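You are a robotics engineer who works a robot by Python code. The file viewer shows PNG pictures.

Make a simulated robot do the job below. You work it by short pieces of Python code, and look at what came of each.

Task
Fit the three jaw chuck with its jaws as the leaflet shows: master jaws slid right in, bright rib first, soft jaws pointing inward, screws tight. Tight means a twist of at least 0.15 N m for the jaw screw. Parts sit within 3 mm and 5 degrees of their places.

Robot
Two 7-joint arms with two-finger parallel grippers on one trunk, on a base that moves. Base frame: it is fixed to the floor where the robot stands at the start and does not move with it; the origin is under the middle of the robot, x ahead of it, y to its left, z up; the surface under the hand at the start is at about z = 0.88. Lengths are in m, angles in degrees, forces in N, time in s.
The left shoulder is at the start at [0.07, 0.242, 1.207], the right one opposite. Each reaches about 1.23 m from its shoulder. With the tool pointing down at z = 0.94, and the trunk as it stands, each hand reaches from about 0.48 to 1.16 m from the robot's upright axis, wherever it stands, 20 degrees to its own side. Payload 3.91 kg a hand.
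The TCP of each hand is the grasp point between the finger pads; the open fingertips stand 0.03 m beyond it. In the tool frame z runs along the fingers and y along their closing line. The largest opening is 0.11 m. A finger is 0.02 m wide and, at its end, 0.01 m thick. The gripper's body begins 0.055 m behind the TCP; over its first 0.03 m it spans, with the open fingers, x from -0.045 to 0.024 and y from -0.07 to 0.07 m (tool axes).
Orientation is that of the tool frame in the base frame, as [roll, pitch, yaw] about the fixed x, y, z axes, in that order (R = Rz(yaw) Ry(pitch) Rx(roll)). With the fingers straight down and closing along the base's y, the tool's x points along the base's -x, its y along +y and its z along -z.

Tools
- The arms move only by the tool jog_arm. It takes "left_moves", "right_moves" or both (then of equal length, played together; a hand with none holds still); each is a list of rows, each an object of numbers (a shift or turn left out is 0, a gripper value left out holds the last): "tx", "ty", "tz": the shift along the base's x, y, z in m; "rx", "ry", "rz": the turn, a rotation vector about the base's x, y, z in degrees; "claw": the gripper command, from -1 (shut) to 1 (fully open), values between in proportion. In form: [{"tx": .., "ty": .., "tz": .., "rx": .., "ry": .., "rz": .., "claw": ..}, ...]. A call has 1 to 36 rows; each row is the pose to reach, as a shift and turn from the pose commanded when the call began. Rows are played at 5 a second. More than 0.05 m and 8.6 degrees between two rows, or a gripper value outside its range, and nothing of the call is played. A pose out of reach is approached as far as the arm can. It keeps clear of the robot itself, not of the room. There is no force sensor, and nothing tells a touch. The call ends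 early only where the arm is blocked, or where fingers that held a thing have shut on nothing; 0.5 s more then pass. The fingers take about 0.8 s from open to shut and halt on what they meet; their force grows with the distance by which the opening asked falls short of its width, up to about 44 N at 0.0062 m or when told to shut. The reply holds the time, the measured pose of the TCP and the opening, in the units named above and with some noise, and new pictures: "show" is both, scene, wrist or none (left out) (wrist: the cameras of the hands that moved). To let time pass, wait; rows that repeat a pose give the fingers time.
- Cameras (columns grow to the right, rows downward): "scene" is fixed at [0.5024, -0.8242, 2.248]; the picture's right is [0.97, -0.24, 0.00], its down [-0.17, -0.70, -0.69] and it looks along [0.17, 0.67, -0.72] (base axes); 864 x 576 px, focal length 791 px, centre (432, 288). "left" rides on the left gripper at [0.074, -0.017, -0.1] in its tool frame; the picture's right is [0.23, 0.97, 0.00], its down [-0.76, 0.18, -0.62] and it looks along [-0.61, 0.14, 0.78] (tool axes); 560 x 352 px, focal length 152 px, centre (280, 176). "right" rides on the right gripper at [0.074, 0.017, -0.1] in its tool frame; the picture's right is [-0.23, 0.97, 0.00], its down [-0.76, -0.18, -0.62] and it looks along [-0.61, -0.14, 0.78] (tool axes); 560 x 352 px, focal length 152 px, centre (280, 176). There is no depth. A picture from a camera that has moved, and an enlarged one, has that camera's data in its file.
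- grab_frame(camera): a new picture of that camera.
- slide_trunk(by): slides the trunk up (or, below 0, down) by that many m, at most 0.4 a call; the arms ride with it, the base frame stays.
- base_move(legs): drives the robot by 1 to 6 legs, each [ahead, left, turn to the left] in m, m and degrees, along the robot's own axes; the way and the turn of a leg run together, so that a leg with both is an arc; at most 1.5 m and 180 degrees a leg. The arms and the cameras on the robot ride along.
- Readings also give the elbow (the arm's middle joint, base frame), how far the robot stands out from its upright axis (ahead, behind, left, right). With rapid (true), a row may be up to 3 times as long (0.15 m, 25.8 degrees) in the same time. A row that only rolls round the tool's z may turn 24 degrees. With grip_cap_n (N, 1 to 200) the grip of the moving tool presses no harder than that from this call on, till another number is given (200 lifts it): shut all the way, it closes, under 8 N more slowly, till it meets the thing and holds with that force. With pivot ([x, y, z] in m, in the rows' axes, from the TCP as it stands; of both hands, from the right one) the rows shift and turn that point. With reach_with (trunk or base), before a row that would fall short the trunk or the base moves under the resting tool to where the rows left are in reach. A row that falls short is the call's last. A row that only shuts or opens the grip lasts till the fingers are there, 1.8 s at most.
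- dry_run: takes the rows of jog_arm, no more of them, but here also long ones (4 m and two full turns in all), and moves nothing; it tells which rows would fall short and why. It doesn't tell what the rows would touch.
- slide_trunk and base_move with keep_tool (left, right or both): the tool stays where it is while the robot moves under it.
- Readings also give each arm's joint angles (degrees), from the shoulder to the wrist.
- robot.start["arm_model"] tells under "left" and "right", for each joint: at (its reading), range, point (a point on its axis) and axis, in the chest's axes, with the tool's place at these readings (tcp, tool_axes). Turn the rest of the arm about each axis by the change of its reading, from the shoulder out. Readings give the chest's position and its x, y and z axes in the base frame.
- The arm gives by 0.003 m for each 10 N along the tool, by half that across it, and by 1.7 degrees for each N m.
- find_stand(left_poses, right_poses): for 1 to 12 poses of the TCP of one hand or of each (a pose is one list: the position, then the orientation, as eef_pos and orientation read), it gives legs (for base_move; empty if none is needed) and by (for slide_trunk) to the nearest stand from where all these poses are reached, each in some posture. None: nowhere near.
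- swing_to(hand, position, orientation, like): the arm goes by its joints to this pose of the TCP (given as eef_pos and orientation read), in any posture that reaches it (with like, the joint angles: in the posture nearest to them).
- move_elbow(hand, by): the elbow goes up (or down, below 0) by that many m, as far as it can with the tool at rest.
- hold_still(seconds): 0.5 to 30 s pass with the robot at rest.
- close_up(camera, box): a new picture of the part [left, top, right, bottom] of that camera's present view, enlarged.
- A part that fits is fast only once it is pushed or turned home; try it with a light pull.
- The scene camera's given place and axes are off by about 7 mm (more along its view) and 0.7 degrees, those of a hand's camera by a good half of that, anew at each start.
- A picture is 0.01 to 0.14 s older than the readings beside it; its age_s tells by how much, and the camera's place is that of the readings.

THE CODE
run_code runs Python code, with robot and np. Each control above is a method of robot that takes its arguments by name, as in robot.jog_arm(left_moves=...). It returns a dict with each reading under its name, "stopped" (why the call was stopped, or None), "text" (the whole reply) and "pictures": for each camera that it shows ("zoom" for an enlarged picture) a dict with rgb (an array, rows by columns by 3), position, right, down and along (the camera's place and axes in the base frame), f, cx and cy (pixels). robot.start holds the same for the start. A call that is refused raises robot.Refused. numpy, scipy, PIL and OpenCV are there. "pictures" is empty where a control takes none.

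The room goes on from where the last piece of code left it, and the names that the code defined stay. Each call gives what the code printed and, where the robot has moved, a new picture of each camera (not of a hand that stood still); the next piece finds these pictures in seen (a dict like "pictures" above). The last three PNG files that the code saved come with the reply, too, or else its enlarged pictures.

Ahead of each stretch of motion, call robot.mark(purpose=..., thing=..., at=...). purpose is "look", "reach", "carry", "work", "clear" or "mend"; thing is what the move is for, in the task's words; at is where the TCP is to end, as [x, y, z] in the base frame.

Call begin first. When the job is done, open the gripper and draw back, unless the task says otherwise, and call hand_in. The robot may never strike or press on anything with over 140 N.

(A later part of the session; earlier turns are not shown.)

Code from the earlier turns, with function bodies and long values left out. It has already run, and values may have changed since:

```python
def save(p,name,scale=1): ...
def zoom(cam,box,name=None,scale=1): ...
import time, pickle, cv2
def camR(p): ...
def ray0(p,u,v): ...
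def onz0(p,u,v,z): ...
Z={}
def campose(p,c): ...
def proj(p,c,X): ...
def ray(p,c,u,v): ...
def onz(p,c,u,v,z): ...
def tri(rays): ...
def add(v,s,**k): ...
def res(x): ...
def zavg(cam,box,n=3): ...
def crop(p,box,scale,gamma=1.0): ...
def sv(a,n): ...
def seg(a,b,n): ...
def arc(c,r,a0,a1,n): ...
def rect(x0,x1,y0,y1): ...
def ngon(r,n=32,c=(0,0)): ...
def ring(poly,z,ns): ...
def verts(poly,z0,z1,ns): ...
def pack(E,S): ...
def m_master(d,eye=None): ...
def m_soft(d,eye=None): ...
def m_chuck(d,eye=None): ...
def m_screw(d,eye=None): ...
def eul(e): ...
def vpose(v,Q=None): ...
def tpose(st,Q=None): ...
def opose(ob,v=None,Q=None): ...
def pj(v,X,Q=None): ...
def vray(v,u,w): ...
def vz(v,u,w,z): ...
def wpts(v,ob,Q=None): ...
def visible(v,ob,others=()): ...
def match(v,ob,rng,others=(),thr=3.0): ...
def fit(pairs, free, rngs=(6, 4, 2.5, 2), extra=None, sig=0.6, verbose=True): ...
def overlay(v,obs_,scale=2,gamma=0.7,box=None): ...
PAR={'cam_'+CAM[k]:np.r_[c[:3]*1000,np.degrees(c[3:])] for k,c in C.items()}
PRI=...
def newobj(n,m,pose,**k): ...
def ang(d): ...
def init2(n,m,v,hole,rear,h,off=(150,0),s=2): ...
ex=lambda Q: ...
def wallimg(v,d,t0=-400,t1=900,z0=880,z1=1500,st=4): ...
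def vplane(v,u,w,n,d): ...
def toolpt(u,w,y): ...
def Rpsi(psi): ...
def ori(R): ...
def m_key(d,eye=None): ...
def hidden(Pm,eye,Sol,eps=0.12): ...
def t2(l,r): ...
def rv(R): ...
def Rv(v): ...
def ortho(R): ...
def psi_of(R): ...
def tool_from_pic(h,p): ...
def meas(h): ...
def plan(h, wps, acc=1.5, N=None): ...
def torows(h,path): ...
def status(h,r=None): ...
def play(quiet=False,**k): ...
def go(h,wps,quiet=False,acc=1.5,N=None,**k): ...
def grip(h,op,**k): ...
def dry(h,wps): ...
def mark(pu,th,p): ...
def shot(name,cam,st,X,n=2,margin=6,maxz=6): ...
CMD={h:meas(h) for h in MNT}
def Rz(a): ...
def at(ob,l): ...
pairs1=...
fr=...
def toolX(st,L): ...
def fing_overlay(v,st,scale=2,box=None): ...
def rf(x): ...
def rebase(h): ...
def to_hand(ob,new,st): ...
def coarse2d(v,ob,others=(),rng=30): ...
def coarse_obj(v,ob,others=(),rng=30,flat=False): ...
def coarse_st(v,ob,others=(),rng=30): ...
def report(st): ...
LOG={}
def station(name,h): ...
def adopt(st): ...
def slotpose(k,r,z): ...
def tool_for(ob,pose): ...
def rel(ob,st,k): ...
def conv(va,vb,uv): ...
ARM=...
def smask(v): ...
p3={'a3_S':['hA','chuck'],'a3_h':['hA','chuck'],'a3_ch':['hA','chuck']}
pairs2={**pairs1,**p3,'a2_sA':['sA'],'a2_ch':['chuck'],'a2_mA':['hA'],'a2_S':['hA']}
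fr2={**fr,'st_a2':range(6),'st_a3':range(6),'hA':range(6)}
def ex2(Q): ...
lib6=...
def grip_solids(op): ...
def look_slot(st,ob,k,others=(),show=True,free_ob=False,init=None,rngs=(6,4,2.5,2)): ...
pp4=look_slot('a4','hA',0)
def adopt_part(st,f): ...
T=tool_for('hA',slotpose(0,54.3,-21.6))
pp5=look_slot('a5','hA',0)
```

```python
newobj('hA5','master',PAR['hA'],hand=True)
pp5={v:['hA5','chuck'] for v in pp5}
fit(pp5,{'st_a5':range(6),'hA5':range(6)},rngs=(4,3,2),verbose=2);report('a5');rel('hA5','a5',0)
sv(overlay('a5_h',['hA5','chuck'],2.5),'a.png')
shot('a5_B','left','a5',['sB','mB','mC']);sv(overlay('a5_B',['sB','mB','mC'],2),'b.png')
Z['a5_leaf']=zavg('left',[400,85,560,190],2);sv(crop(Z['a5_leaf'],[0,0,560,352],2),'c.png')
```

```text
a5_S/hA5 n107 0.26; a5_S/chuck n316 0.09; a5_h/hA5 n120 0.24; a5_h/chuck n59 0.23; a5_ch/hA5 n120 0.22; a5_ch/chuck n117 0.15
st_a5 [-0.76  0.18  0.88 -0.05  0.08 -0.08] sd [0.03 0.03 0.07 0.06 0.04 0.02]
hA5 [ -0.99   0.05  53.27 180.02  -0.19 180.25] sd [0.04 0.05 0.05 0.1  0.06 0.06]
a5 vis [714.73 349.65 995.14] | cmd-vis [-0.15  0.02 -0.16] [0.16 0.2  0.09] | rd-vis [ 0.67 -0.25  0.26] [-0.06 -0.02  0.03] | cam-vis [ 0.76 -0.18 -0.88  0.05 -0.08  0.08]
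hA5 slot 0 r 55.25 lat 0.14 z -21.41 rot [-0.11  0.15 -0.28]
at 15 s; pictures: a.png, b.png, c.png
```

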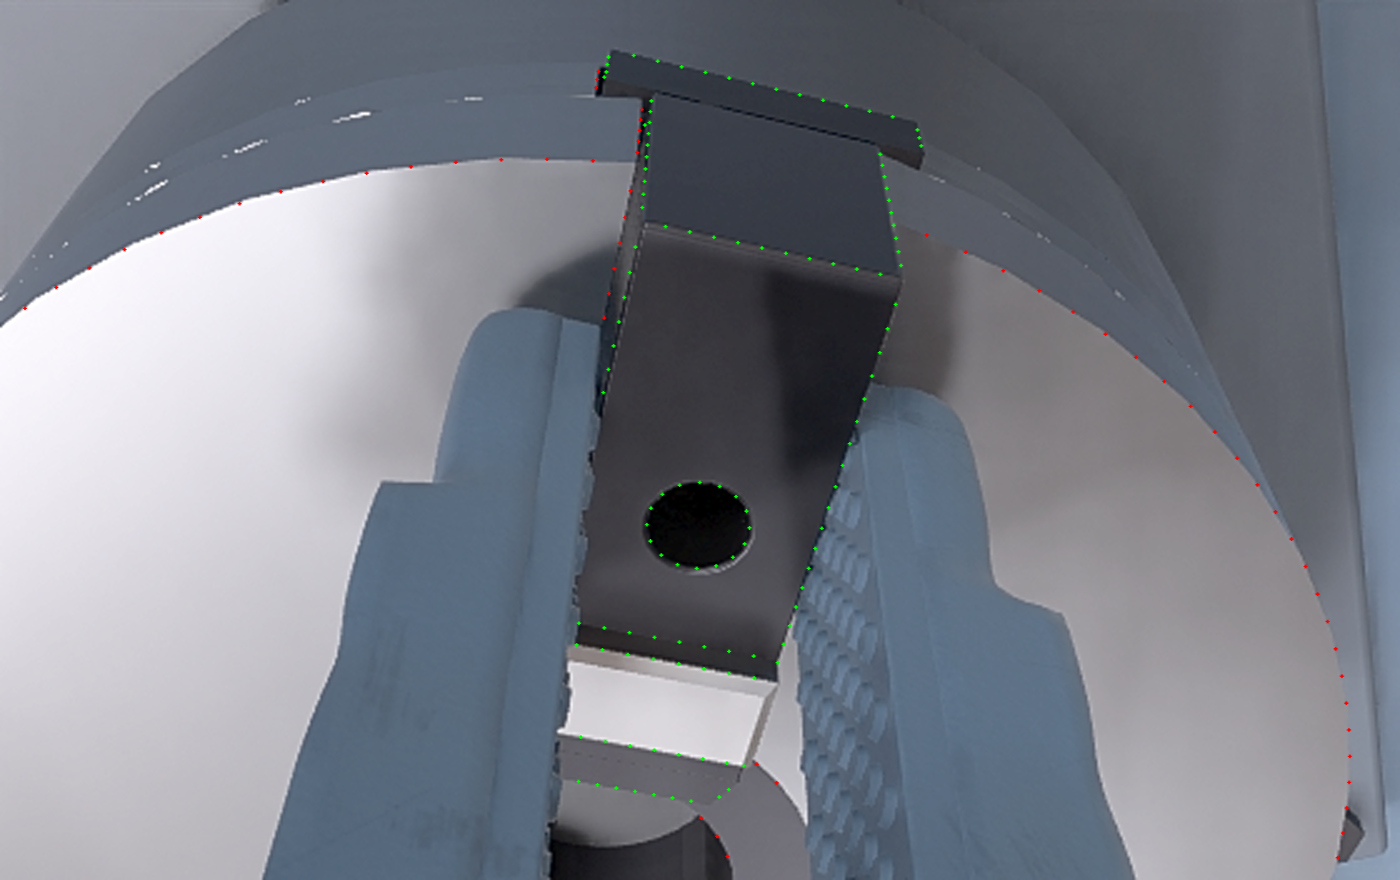

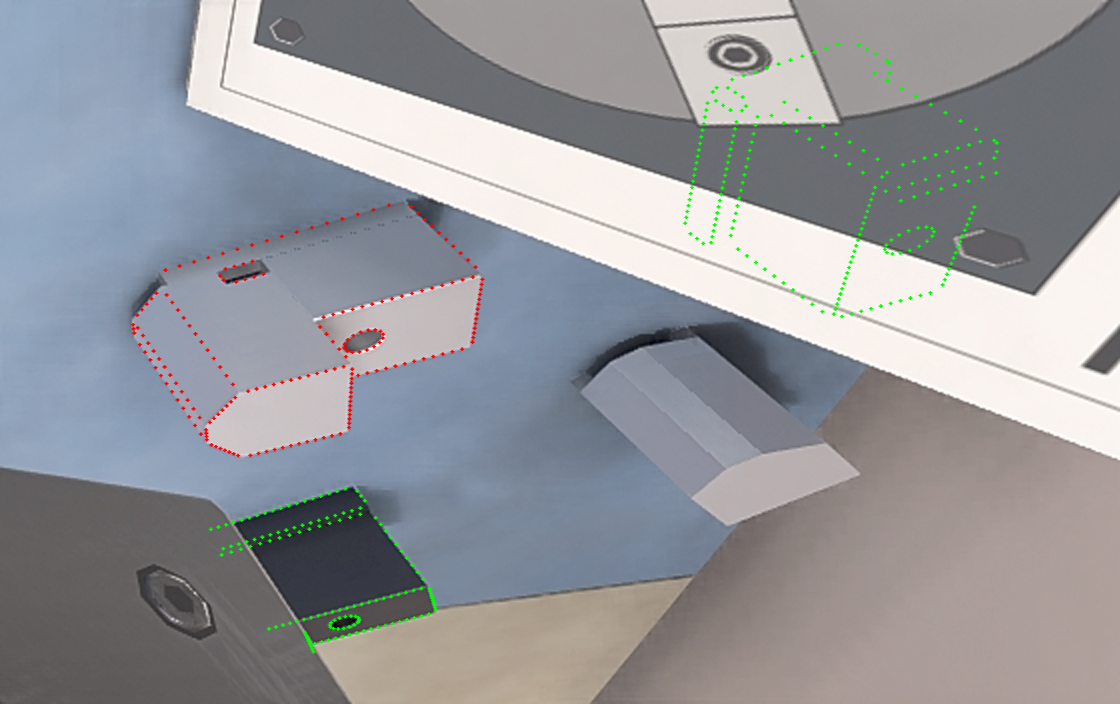

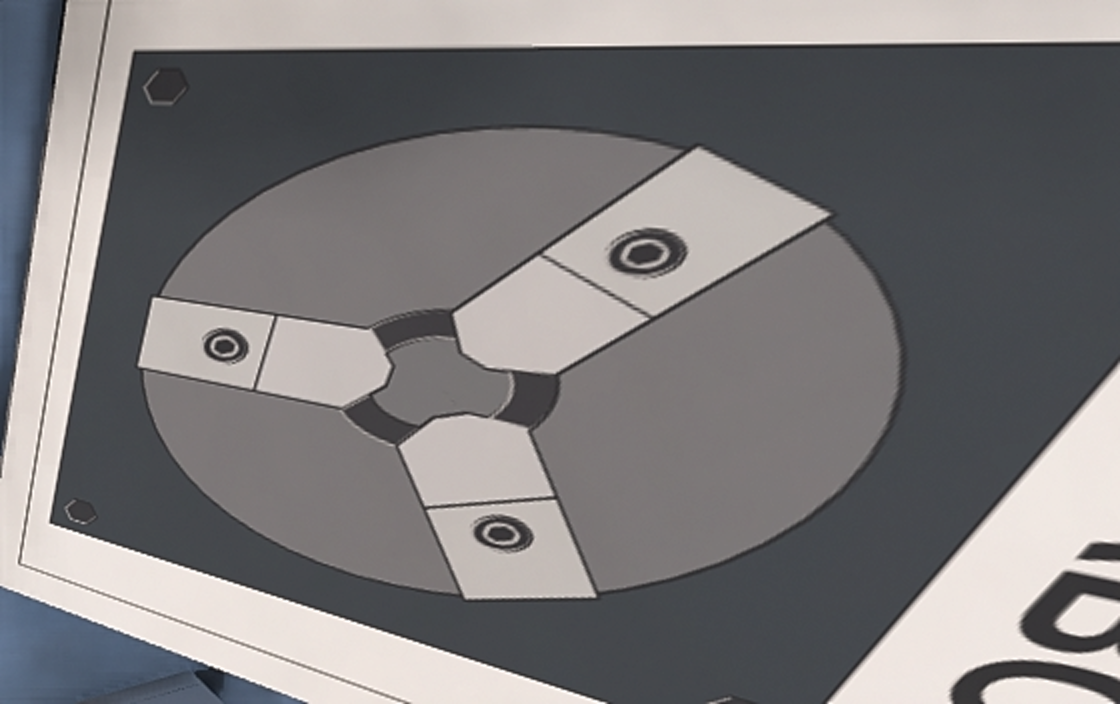

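```python
adopt('a5');p0,R0=CMD['left'];mark('clear','master jaw',p0+[0,0,50])
grip('left',34,quiet=True)
g=at('mC',[-2,0,54.5]);Rg=Rpsi(PAR['mC'][5]+180)
wps=[dict(p=p0+[0,0,22],v=15,b=8),dict(p=p0+[25,-18,55],R=Rz(14)@R0,op=44,b=20,v=25),dict(p=g+[-25,15,85],R=Rz(-12)@Rg,b=25),dict(p=g+[0,0,35],R=Rg,v=25)]
print(dry('left',wps));mark('reach','master jaw',g)
go('left',wps)
lib7=r'''
def look_free(st,obs_,h='left',show=True,rngs=(6,4,2.5,2),crng=30):
    station(st,h);PAR['st_'+st][:]=PRI['st_'+st][0];pp={}
    for ob in obs_: shot(st+'_'+ob,h,st,[ob]);pp[st+'_'+ob]=[ob]
    coarse_st(st+'_'+obs_[0],obs_[0],rng=crng)
    fit(pp,{'st_'+st:range(6)},rngs=rngs,verbose=2);report(st)
    ims=[overlay(v,o,1.25) for v,o in pp.items()]
    if len(ims)%2: ims.append(overlay(st+'_full',[],1.25))
    if show: sv(np.vstack([np.hstack(ims[i:i+2]) for i in range(0,len(ims),2)]),'a.png')
    return pp
def placed(name,m,k,r,z):
    t,R=slotpose(k,r,z);newobj(name,m,[*t,*ori(R)])
'''
open('lib7.py','w').write(lib7);exec(lib7)
ppc1=look_free('c1',['mC','sC','mB','sB'])
placed('M0','master',0,55,-22);shot('c1_S','scene','c1',['chuck','M0'],3);smask('c1_S')
fit({'c1_S':['M0','chuck']},{'M0':[0,1,5]},rngs=(3,2));rel('M0',None,0);sv(overlay('c1_S',['M0','chuck'],1.5),'b.png')
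```

```text
NOTE ["left joints allow a turn about the tool's z of: [120.0, -220.0]"]
every row is in reach
NOTE ["left joints allow a turn about the tool's z of: [240.0, -100.0]"]
left tcp [1053.07  111.17  970.64] psi 42.44 err [ 0.05 -0.55  1.53] [-0.06 -0.02  0.17] op 43.7 J [79.2, 13.8, -67.4, 48.5, 68.6, -96.9, 73.5] rd-cam [ 0.4 -2.  -0.4]
c1_mC/mC n231 0.26; c1_sC/sC n108 0.15; c1_mB/mB n10 0.39; c1_sB/sB n189 0.24
st_c1 [-1.1  -3.12 -0.39 -0.09  0.06 -0.15] sd [0.03 0.03 0.06 0.03 0.02 0.01]
c1 vis [1051.97  108.05  970.25] | cmd-vis [ 1.05  3.67 -1.14] [ 0.16 -0.04 -0.02] | rd-vis [ 1.53  1.15 -0.05] [-0.05  0.04  0.01] | cam-vis [ 1.1   3.12  0.39  0.09 -0.06  0.15]
n 464 med px 0.17
M0 [714.5  348.82 941.28   0.     0.   -97.77] sd [0.03 0.05 0.09]
M0 slot 0 r 55.42 lat 0.09 z -22.00 rot [ 0.    0.   -0.37]
at 21 s; pictures: scene, left, a.png, b.png
```

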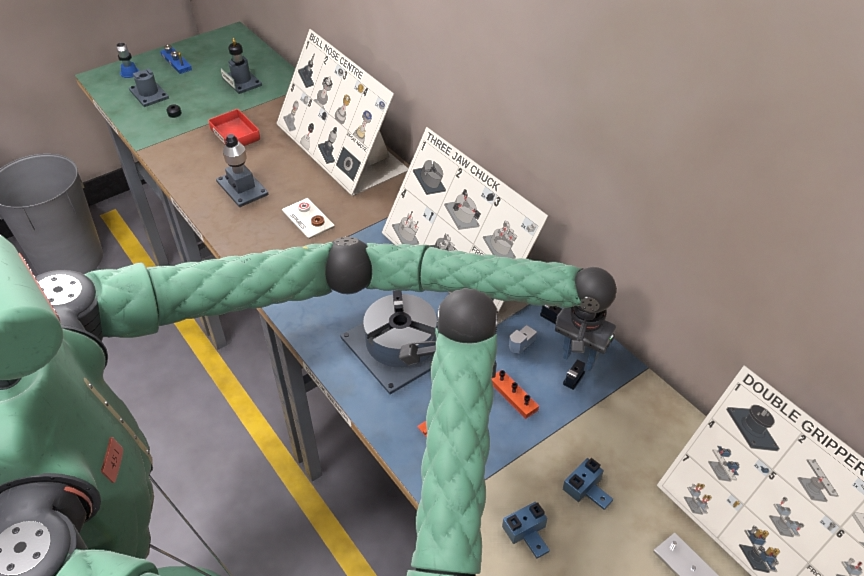

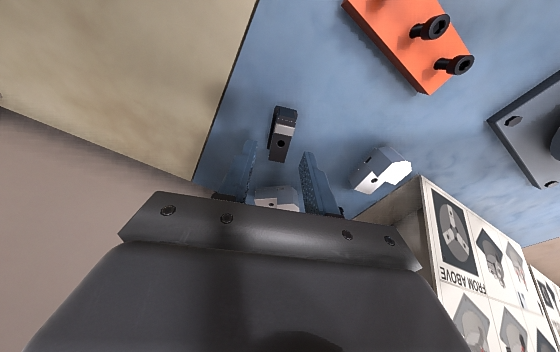

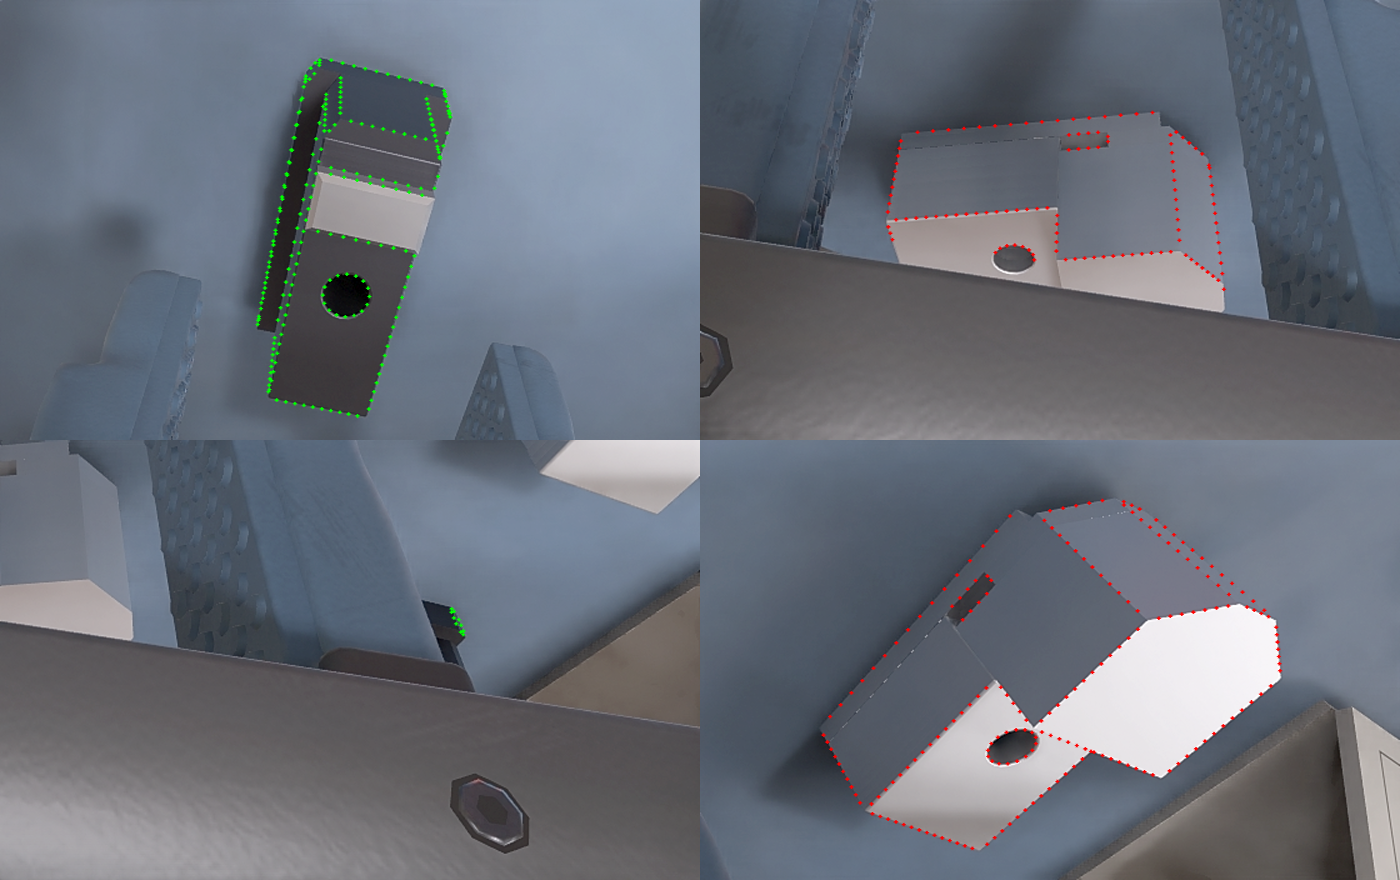

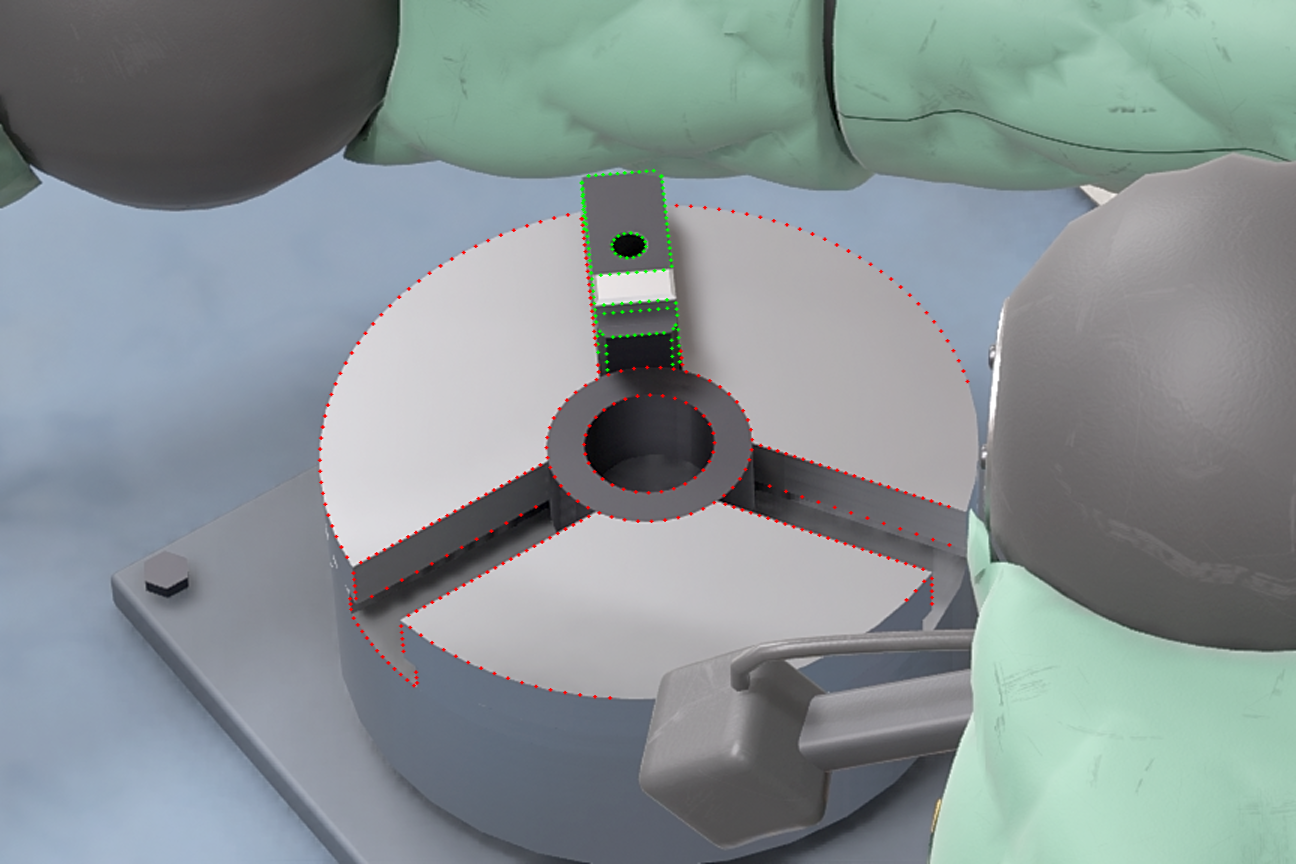

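```python
pairs3={**pairs2,**pp4,**pp5,**ppc1}
fr3={**fr2,'st_a4':range(6),'st_a5':range(6),'hA5':range(6),'st_c1':range(6)}
t_=time.time();M=fit(pairs3,fr3,rngs=(2,),extra=ex2,verbose=1);print(time.time()-t_)
for s_ in('a2','a3','a4','a5','c1'):report(s_)
adopt('c1')
g=at('mC',[-2,0,54.5]);Rg=Rpsi(PAR['mC'][5]+180);mark('reach','master jaw',g)
go('left',[dict(p=g,R=Rg,op=32,v=16)],quiet=True);grip('left',0)
pp=look_free('c2',['sB'],show=False)
def look_hand(st,ob,new,scene=True):
    to_hand(ob,new,st);print('as it lay',np.round(PAR[new],2));PAR[new][1]=0.15
    shot(st+'_h','left',st,[new]);pp={st+'_h':[new]}
    if scene: shot(st+'_S','scene',st,[new],3);smask(st+'_S');pp[st+'_S']=[new]
    fit(pp,{new:range(6)},verbose=2);sv(overlay(st+'_h',[new],2),'b.png');return pp
ppc2={**pp,**look_hand('c2','mC','hC')}
```

```text
n 7728 med px 0.14
mA [647.46 505.14 879.58   0.     0.     3.94] sd [0.34 0.33 0.51 0.08]
sA [613.15 608.32 879.56   0.     0.    24.92] sd [0.41 0.38 0.51 0.08]
mB [1068.28  287.58  879.58    0.      0.    126.77] sd [0.42 0.51 0.51 0.13]
sB [ 978.57  235.07  879.58    0.      0.   -147.18] sd [0.4  0.44 0.51 0.08]
mC [1052.38  111.72  879.57    0.      0.   -137.55] sd [0.52 0.53 0.51 0.08]
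sC [1128.05  194.64  879.59    0.      0.    152.16] sd [0.5  0.58 0.51 0.1 ]
chuck [707.57 294.11 963.29   0.     0.    82.79] sd [0.32 0.31 0.49 0.07]
w0 [893.86 134.25 921.41   0.     0.     0.  ] sd [0.45 0.42 0.51]
w1 [909.31  97.47 921.41   0.     0.     0.  ] sd [0.48 0.44 0.52]
w2 [924.77  60.67 921.42   0.     0.     0.  ] sd [0.52 0.47 0.52]
table [879.58] sd [0.51]
cam_scene [  7.43   0.88 -13.96   0.26  -0.27   0.01] sd [1.6  0.67 1.41 0.02 0.05 0.05]
cam_left [ 1.07 -1.87  0.03 -0.29 -0.09 -0.14] sd [0.27 0.32 0.35 0.05 0.06 0.07]
cam_right [ 3.58 -1.72  0.57 -0.02  0.24 -0.14] sd [0.54 0.65 0.61 0.02 0.05 0.06]
d_master [24.81 30.04  9.93 33.74 13.96  7.38  3.25  1.93 12.03 22.02  4.07  4.22] sd [0.03 0.04 0.01 0.05 0.02 0.07 0.07 0.03 0.03 0.03 0.03 0.01]
d_soft [24.79 11.48 35.98 44.01 14.98  4.01 26.65 40.98  5.08 10.21  4.39 22.28  9.88] sd [0.04 0.03 0.05 0.05 0.02 0.06 0.04 0.05 0.06 0.08 0.02 0.07 0.07]
d_chuck [79.78 24.93 15.82 10.28 21.94 14.26 14.03 73.    0.2 ] sd [0.06 0.03 0.02 0.01 0.06 0.05 0.04 0.02]
st_L0 [-0.44  0.45 -0.4   0.09 -0.03 -0.01] sd [0.35 0.37 0.32 0.05 0.05 0.04]
st_a1 [-0.5   0.09  0.28  0.06  0.03  0.02] sd [0.35 0.34 0.27 0.04 0.05 0.04]
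st_a2 [ 1.37 -0.94  0.54 -0.03  0.07  0.01] sd [0.35 0.35 0.27 0.04 0.05 0.04]
st_a3 [ 0.8  -0.1  -0.6   0.01  0.08 -0.06] sd [0.35 0.36 0.27 0.08 0.07 0.05]
hA [ -1.69   0.25  53.3  180.33   0.14 179.89] sd [0.26 0.26 0.42 0.05 0.06 0.08]
st_a4 [ 0.63  0.59 -0.4  -0.07  0.04  0.05] sd [0.35 0.35 0.27 0.09 0.08 0.05]
st_a5 [-0.69  0.07  0.88 -0.05  0.05 -0.07] sd [0.35 0.35 0.27 0.06 0.06 0.05]
hA5 [ -0.65   0.07  53.31 180.04  -0.17 180.1 ] sd [0.26 0.26 0.42 0.1  0.08 0.1 ]
st_c1 [ 0.   -1.53 -0.32 -0.1   0.08 -0.14] sd [0.55 0.56 0.28 0.05 0.05 0.04]
1.0670900344848633
a2 vis [645.89 504.72 932.97] | cmd-vis [0.6  0.16 0.83] [-0.01 -0.22 -0.26] | rd-vis [-0.09  0.08  0.03] [-0.02 -0.02 -0.11] | cam-vis [-1.37  0.94 -0.54  0.03 -0.07 -0.01]
a3 vis [720.57 413.05 994.76] | cmd-vis [ 2.26 -2.5   0.12] [ 0.33  0.02 -0.05] | rd-vis [0.23 0.55 0.04] [ 0.1  -0.15  0.  ] | cam-vis [-0.8   0.1   0.6  -0.01 -0.08  0.06]
a4 vis [722.08 401.   994.7 ] | cmd-vis [-0.78  0.44  0.28] [-0.13 -0.17  0.07] | rd-vis [-0.68 -0.6  -0.4 ] [ 0.1  -0.04 -0.1 ] | cam-vis [-0.63 -0.59  0.4   0.07 -0.04 -0.05]
a5 vis [714.8  349.54 995.14] | cmd-vis [-0.22  0.13 -0.15] [0.16 0.22 0.08] | rd-vis [ 0.6  -0.14  0.26] [-0.06 -0.    0.02] | cam-vis [ 0.69 -0.07 -0.88  0.05 -0.05  0.07]
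c1 vis [1053.07  109.64  970.32] | cmd-vis [-0.05  2.08 -1.21] [ 0.16 -0.06 -0.03] | rd-vis [ 0.43 -0.44 -0.12] [-0.05  0.02 -0.  ] | cam-vis [-0.    1.53  0.32  0.1  -0.08  0.14]
NOTE ["left joints allow a turn about the tool's z of: [240.0, -100.0]"]
NOTE ["left joints allow a turn about the tool's z of: [240.0, -100.0]"]
left tcp [1053.44  113.33  933.82] psi 42.38 err [-0.42  0.26 -0.25] [ 0.28  0.38 -0.07] op 19.9 J [77.3, 13.3, -67.5, 47.1, 67.4, -95.1, 72.6] rd-cam [ 0.8 -0.3 -0.1]
c2_sB/sB n187 0.14
st_c2 [ 0.83 -0.73 -0.39 -0.2  -0.12 -0.03] sd [0.14 0.1  0.14 0.05 0.05 0.06]
c2 vis [1054.26  112.6   933.43] | cmd-vis [-0.41  0.48  0.64] [-0.08 -0.27  0.1 ] | rd-vis [-0.06  0.4   0.27] [ 0.   -0.06 -0.14] | cam-vis [-0.83  0.73  0.39  0.2   0.12  0.03]
as it lay [   1.85    0.4    53.86 -179.76   -0.15   -0.1 ]
c2_h/hC n179 0.24; c2_S/hC n165 0.22
hC [   1.71    0.04   53.96 -179.76   -0.04   -0.13] sd [0.05 0.03 0.08 0.06 0.06 0.06]
at 23 s; pictures: scene, left, b.png
```

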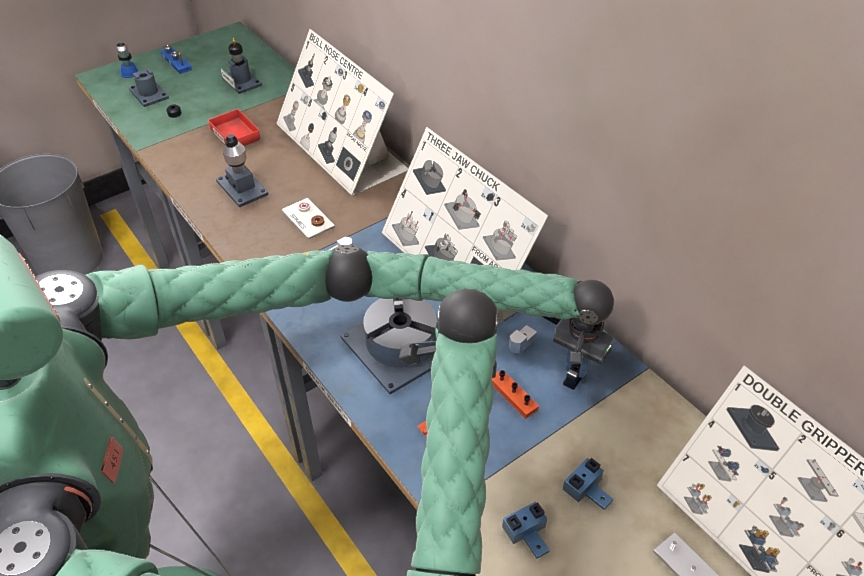

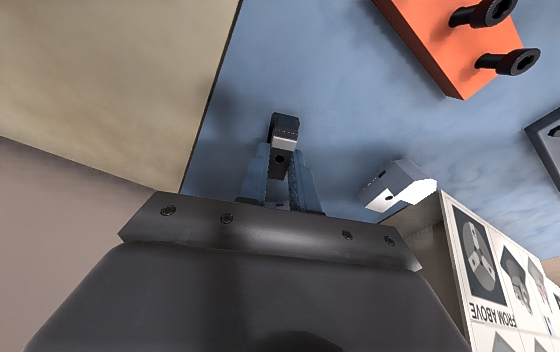

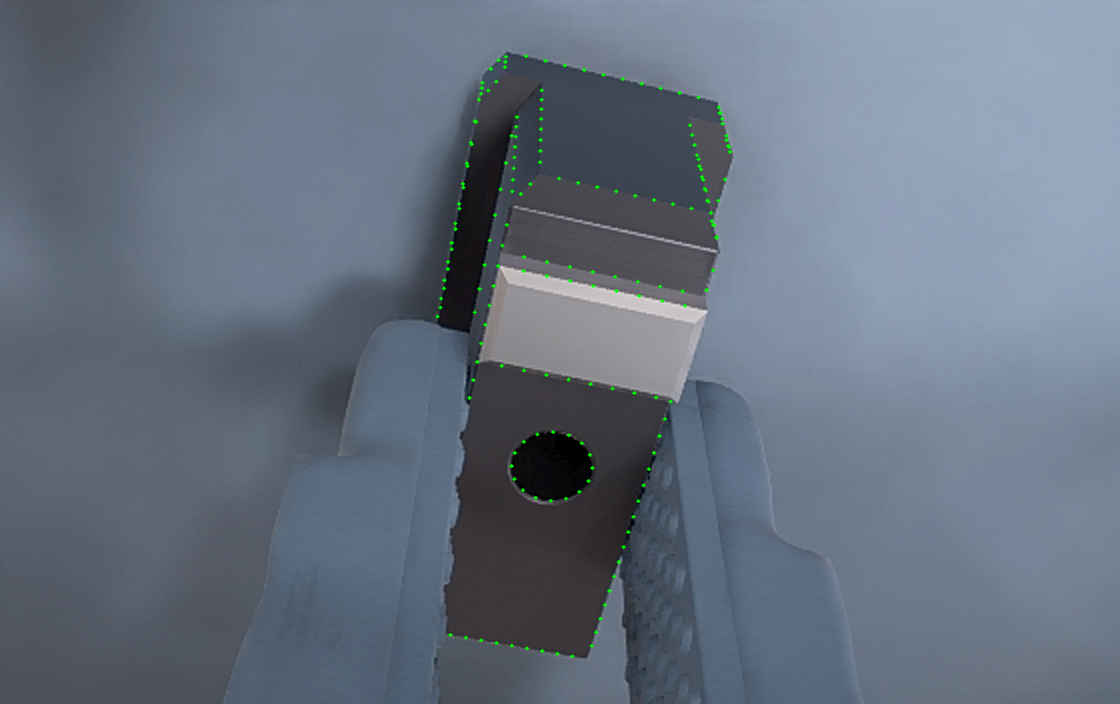

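```python
adopt('c2');placed('M0','master',0,55.2,-21.8)
T1=tool_for('hC',slotpose(2,117,-21.6));T0=tool_for('hC',slotpose(2,145,-19));p0,R0=CMD['left']
wps=[dict(p=p0+[0,0,72],R=Rz(-8)@R0,b=30,v=22),dict(T0,b=14,v=36),dict(T1,v=12)]
print(dry('left',wps))
mark('carry','master jaw',tool_for('hC',slotpose(2,55,-21.6))['p'])
go('left',wps)
def look_slot(st,ob,k,others=(),show=True,free_ob=False,init='rd',rngs=(6,4,2.5,2),right=False):
    station(st,'left')
    if init=='rd': PAR['st_'+st][:]=PRI['st_'+st][0]
    shot(st+'_h','left',st,[ob]);shot(st+'_ch','left',st,wpts(st+'_full','chuck')[0][visible(st+'_full','chuck',[ob])[3]]);shot(st+'_S','scene',st,[ob,'chuck'],3);smask(st+'_S')
    L=[ob,'chuck']+list(others);pp={st+'_S':L,st+'_h':L,st+'_ch':L}
    coarse_st(st+'_ch','chuck',L,15)
    fit(pp,{'st_'+st:range(6)},rngs=rngs,verbose=0 if free_ob else 2)
    if free_ob: rel(ob,st,k);fit(pp,{'st_'+st:range(6),ob:range(6)},rngs=(4,3,2),verbose=2)
    report(st);rel(ob,st,k)
    if show: sv(np.vstack([np.hstack([overlay(st+'_h',L,1.25),overlay(st+'_ch',L,1.25)]),cv2.resize(overlay(st+'_S',L,1.62),(1400,933))]),'a.png')
    return pp
ppc3=look_slot('c3','hC',2,['M0'])
```

```text
every row is in reach
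NOTE ["left joints allow a turn about the tool's z of: [180.0, -160.0]"]
left tcp [802.38 223.29 993.95] psi -37.12 err [ 0.4   1.21 -1.7 ] [-0.05  0.16  0.23] op 19.9 J [73.0, 44.2, -68.1, 101.0, 79.1, -101.5, 16.1] rd-cam [-0.3  1.5 -0. ]
c3_S/chuck n336 0.09; c3_S/M0 n127 0.42; c3_h/hC n172 0.27; c3_h/chuck n26 0.19; c3_ch/hC n158 0.15; c3_ch/chuck n140 0.10
st_c3 [ 0.07  0.86  1.33 -0.03 -0.14 -0.11] sd [0.07 0.06 0.13 0.07 0.08 0.04]
c3 vis [802.45 224.15 995.28] | cmd-vis [-0.47 -2.06  0.37] [ 0.08 -0.02 -0.12] | rd-vis [-0.35  0.65 -1.38] [-0.03 -0.11  0.03] | cam-vis [-0.07 -0.86 -1.33  0.03  0.14  0.11]
hC slot 2 r 116.16 lat -1.85 z -21.97 rot [0.08 0.04 0.12]
at 26 s; pictures: scene, left, a.png
```

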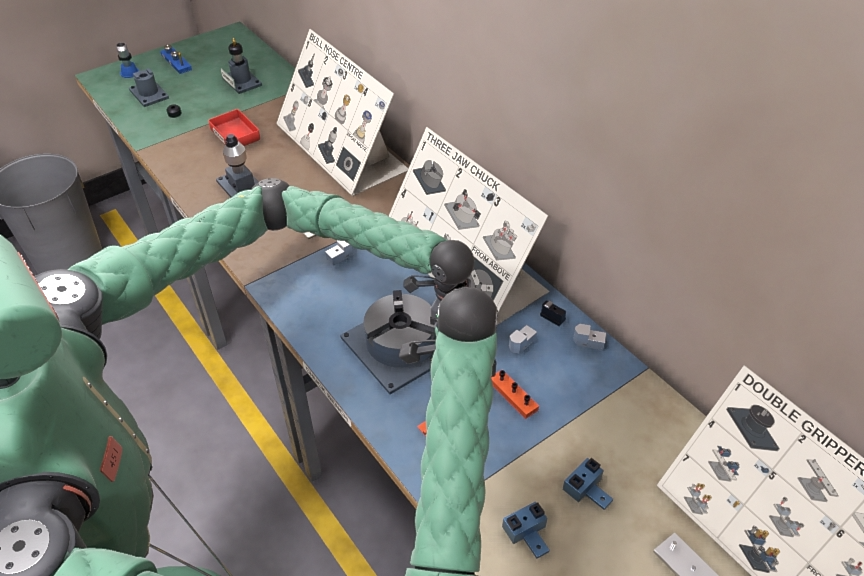

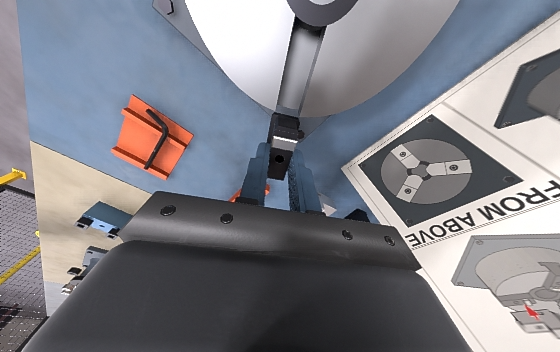

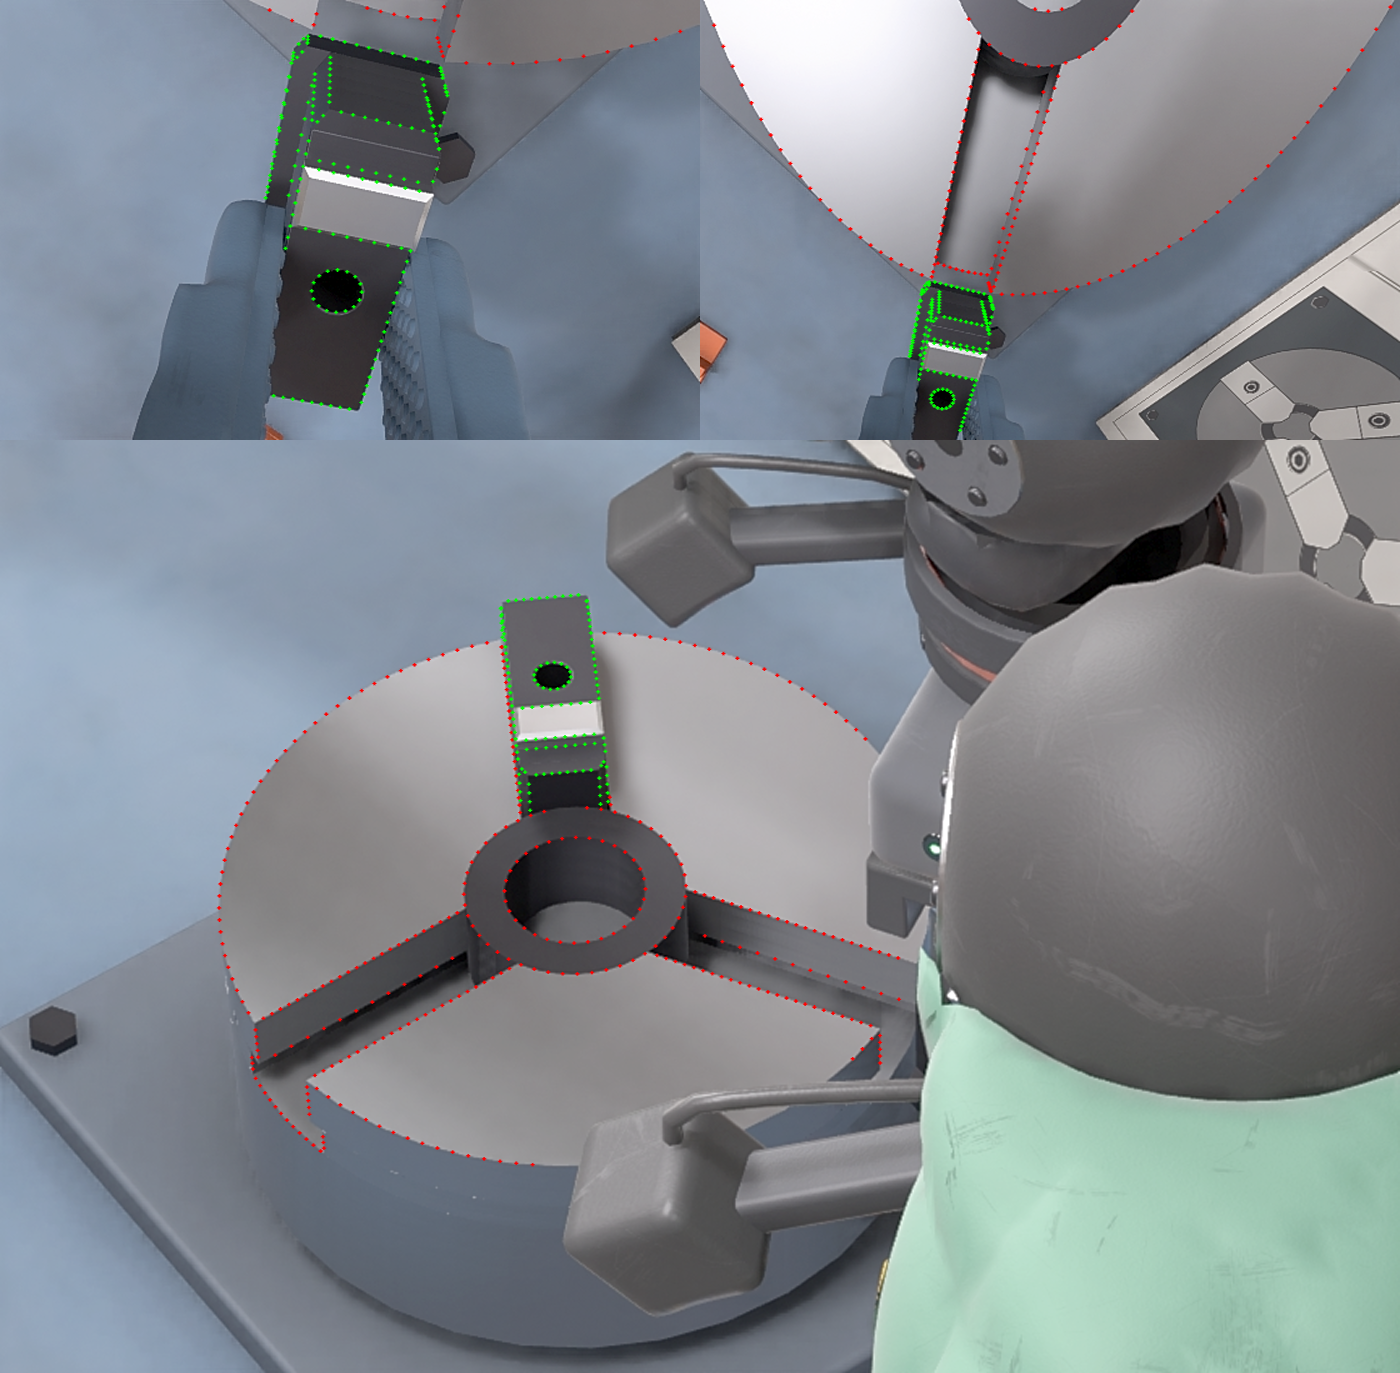

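```python
station('R1','right');PAR['st_R1'][:]=0
def rshot(name,st,obs_):
    z=shot(name,'right',st,obs_,3);z['st']='R1';return z
rshot('c3_Rch','c3',['chuck']);rshot('c3_Rh','c3',['hC'])
coarse_st('c3_Rch','chuck',['hC','M0'],10)
fit({'c3_Rch':['chuck','M0']},{'st_R1':range(6)},verbose=0)
ppc3.update({'c3_Rch':['hC','chuck','M0'],'c3_Rh':['hC','chuck']})
fit({**ppc3,**ppc2},{'st_R1':range(6),'st_c3':range(6),'hC':range(6),'M0':[0,1,2,5]},rngs=(3,2),verbose=2);rel('hC','c3',2);rel('M0',None,0)
sv(overlay('c3_Rh',['hC','chuck'],2),'a.png')
adopt_part('c3',0.9)
print((opose('hC','c3')[0]-PAR['chuck'][:3])[2])
```

```text
c3_S/chuck n335 0.09; c3_S/M0 n128 0.31; c3_h/hC n171 0.24; c3_h/chuck n26 0.22; c3_ch/hC n157 0.15; c3_ch/chuck n140 0.11; c3_Rch/hC n72 0.17; c3_Rch/chuck n247 0.11; c3_Rch/M0 n81 0.24; c3_Rh/hC n153 0.16; c3_Rh/chuck n62 0.12; c2_sB/sB n187 0.14; c2_h/hC n178 0.33; c2_S/hC n166 0.23
st_R1 [ 0.16 -0.53  0.03 -0.11 -0.05 -0.05] sd [0.36 0.16 0.29 0.03 0.04 0.03]
st_c3 [-0.03  0.89  1.55 -0.07 -0.22 -0.12] sd [0.05 0.05 0.08 0.06 0.06 0.04]
hC [   1.76    0.02   53.79 -179.74   -0.1    -0.1 ] sd [0.03 0.02 0.05 0.04 0.04 0.04]
M0 [714.62 348.83 941.46   0.     0.   -97.59] sd [0.05 0.29 0.29 0.08]
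hC slot 2 r 116.09 lat -1.82 z -21.58 rot [0.07 0.18 0.08]
M0 slot 0 r 55.17 lat 0.13 z -21.83 rot [ 0.    0.   -0.38]
-21.58163423757435
at 26 s; pictures: a.png
```

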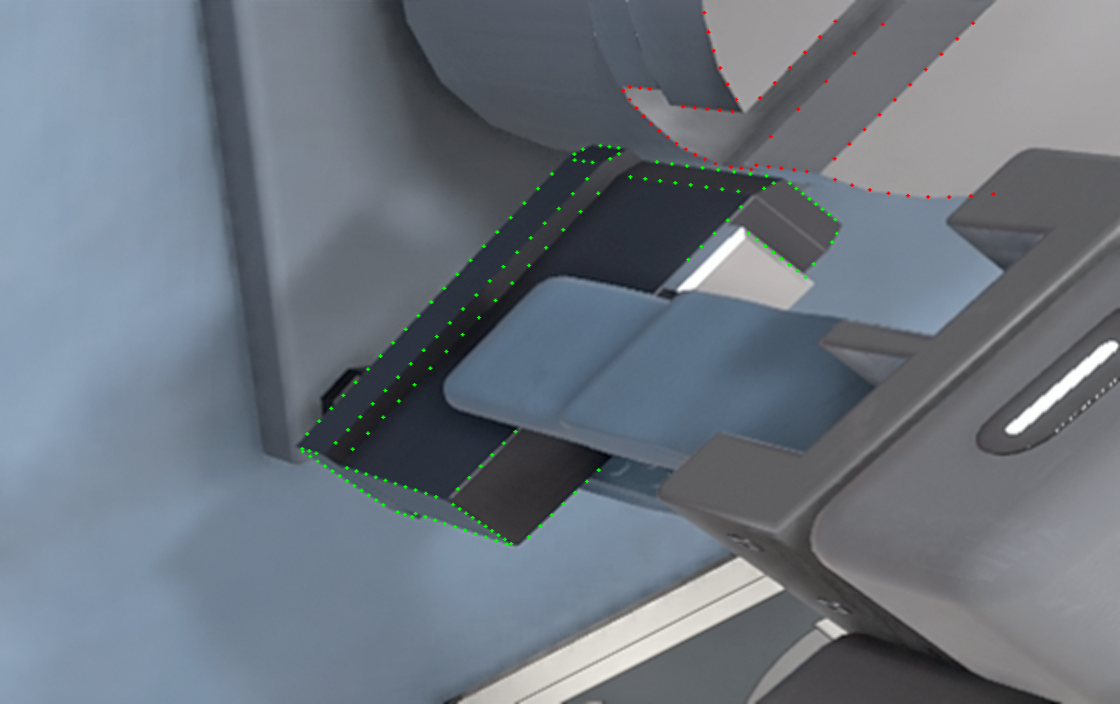

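```python
go('left',[dict(tool_for('hC',slotpose(2,113,-21.6)),v=3,b=1),dict(tool_for('hC',slotpose(2,106.5,-21.6)),v=3)])
newobj('hC4','master',PAR['hC'],hand=True)
ppc4=look_slot('c4','hC4',2,['M0'],show=False)
rshot('c4_Rh','c4',['hC4']);ppc4['c4_Rh']=['hC4','chuck']
fit(ppc4,{'st_c4':range(6),'hC4':range(6)},rngs=(4,3,2),verbose=2);rel('hC4','c4',2);sv(np.hstack([overlay('c4_Rh',['hC4','chuck'],1.25),overlay('c4_h',['hC4','chuck'],1.25)]),'a.png')
```

```text
NOTE ["left joints allow a turn about the tool's z of: [180.0, -160.0]"]
left tcp [793.54 227.74 995.08] psi -37.05 err [-0.17 -0.64 -0.39] [-0.24 -0.01  0.26] op 19.9 J [72.6, 45.0, -67.9, 102.3, 79.3, -101.5, 16.5] rd-cam [0.7 0.3 0.4]
c4_S/hC4 n24 0.31; c4_S/chuck n322 0.09; c4_S/M0 n128 0.31; c4_h/hC4 n135 0.28; c4_h/chuck n38 0.25; c4_ch/hC4 n126 0.16; c4_ch/chuck n152 0.08
st_c4 [ 0.21  0.59 -0.    0.05 -0.07 -0.16] sd [0.06 0.04 0.1  0.06 0.08 0.04]
c4 vis [793.75 228.33 995.08] | cmd-vis [-0.04  0.04  0.39] [ 0.18  0.08 -0.1 ] | rd-vis [ 0.45 -0.33  0.42] [ 0.01 -0.05  0.01] | cam-vis [-0.21 -0.59  0.   -0.05  0.07  0.16]
hC4 slot 2 r 106.73 lat 0.10 z -22.00 rot [0.09 0.18 0.1 ]
c4_S/hC4 n24 0.22; c4_S/chuck n322 0.09; c4_S/M0 n128 0.31; c4_h/hC4 n135 0.28; c4_h/chuck n38 0.25; c4_ch/hC4 n126 0.16; c4_ch/chuck n152 0.09; c4_Rh/hC4 n151 0.23; c4_Rh/chuck n48 0.16
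st_c4 [ 0.21  0.6   0.05  0.07 -0.12 -0.13] sd [0.05 0.04 0.08 0.05 0.06 0.03]
hC4 [   1.81    0.03   53.73 -179.7    -0.07   -0.15] sd [0.05 0.03 0.07 0.06 0.07 0.06]
hC4 slot 2 r 106.70 lat 0.05 z -21.89 rot [0.1  0.18 0.18]
at 28 s; pictures: scene, left, a.png
```

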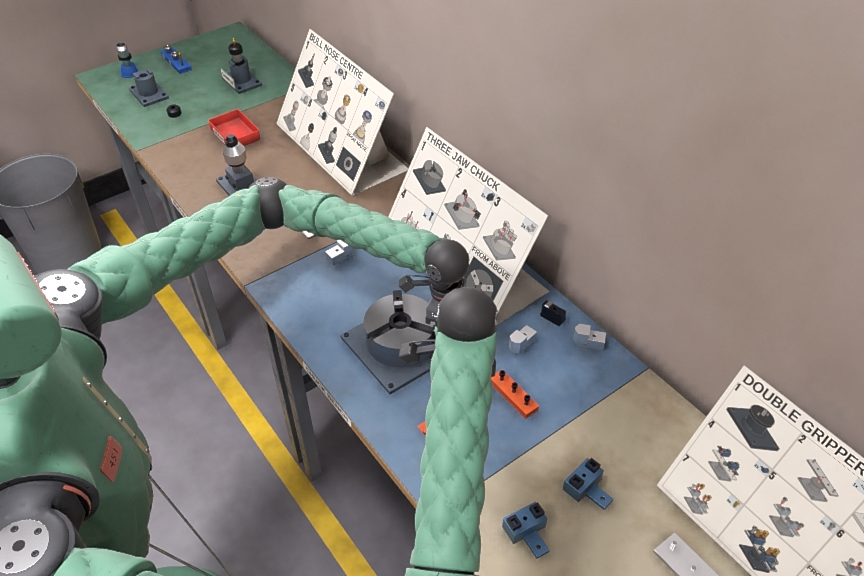

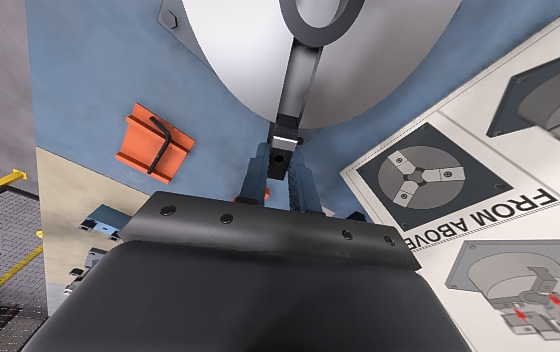

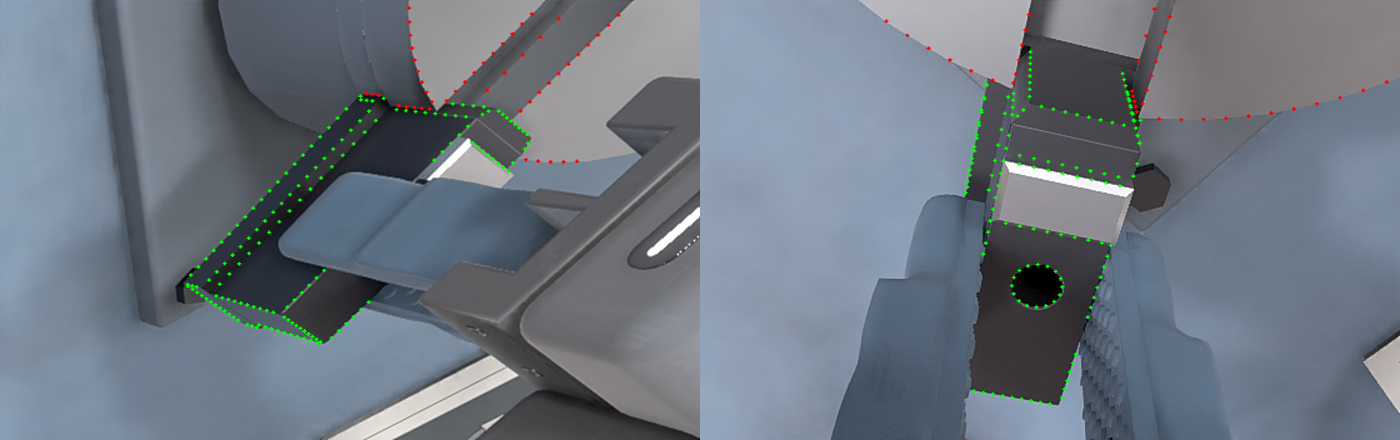

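```python
adopt_part('c4',0.7)
T=tool_for('hC4',slotpose(2,54.2,-21.6));mark('work','master jaw',T['p'])
go('left',[dict(tool_for('hC4',slotpose(2,100,-21.6)),v=4),dict(tool_for('hC4',slotpose(2,60,-21.6)),v=7),dict(T,v=3)])
newobj('hC5','master',PAR['hC4'],hand=True)
ppc5=look_slot('c5','hC5',2,['M0'],free_ob=True)
```

```text
NOTE ["left joints allow a turn about the tool's z of: [190.0, -160.0]"]
left tcp [751.68 258.62 994.91] psi -37.22 err [-0.36 -1.33 -0.5 ] [-0.14 -0.03  0.14] op 19.9 J [70.9, 50.4, -66.7, 108.5, 80.3, -101.2, 17.4] rd-cam [1.1 1.1 1.1]
hC5 slot 2 r 55.03 lat 0.27 z -21.69 rot [0.02 0.13 0.19]
c5_S/hC5 n45 0.28; c5_S/chuck n234 0.10; c5_S/M0 n92 0.31; c5_h/hC5 n95 0.19; c5_h/chuck n42 0.15; c5_ch/hC5 n87 0.16; c5_ch/chuck n232 0.11; c5_ch/M0 n121 0.23
st_c5 [ 0.76  0.72  0.45  0.03 -0.07  0.05] sd [0.04 0.04 0.06 0.04 0.05 0.02]
hC5 [   1.68    0.07   53.83 -179.71   -0.19   -0.18] sd [0.08 0.1  0.07 0.17 0.1  0.07]
c5 vis [752.44 259.34 995.36] | cmd-vis [-0.4   0.61  0.05] [ 0.11  0.1  -0.18] | rd-vis [0.36 0.36 0.64] [-0.05 -0.12 -0.02] | cam-vis [-0.76 -0.72 -0.45 -0.03  0.07 -0.05]
hC5 slot 2 r 55.16 lat 0.24 z -21.76 rot [0.02 0.26 0.21]
at 30 s; pictures: scene, left, a.png
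```

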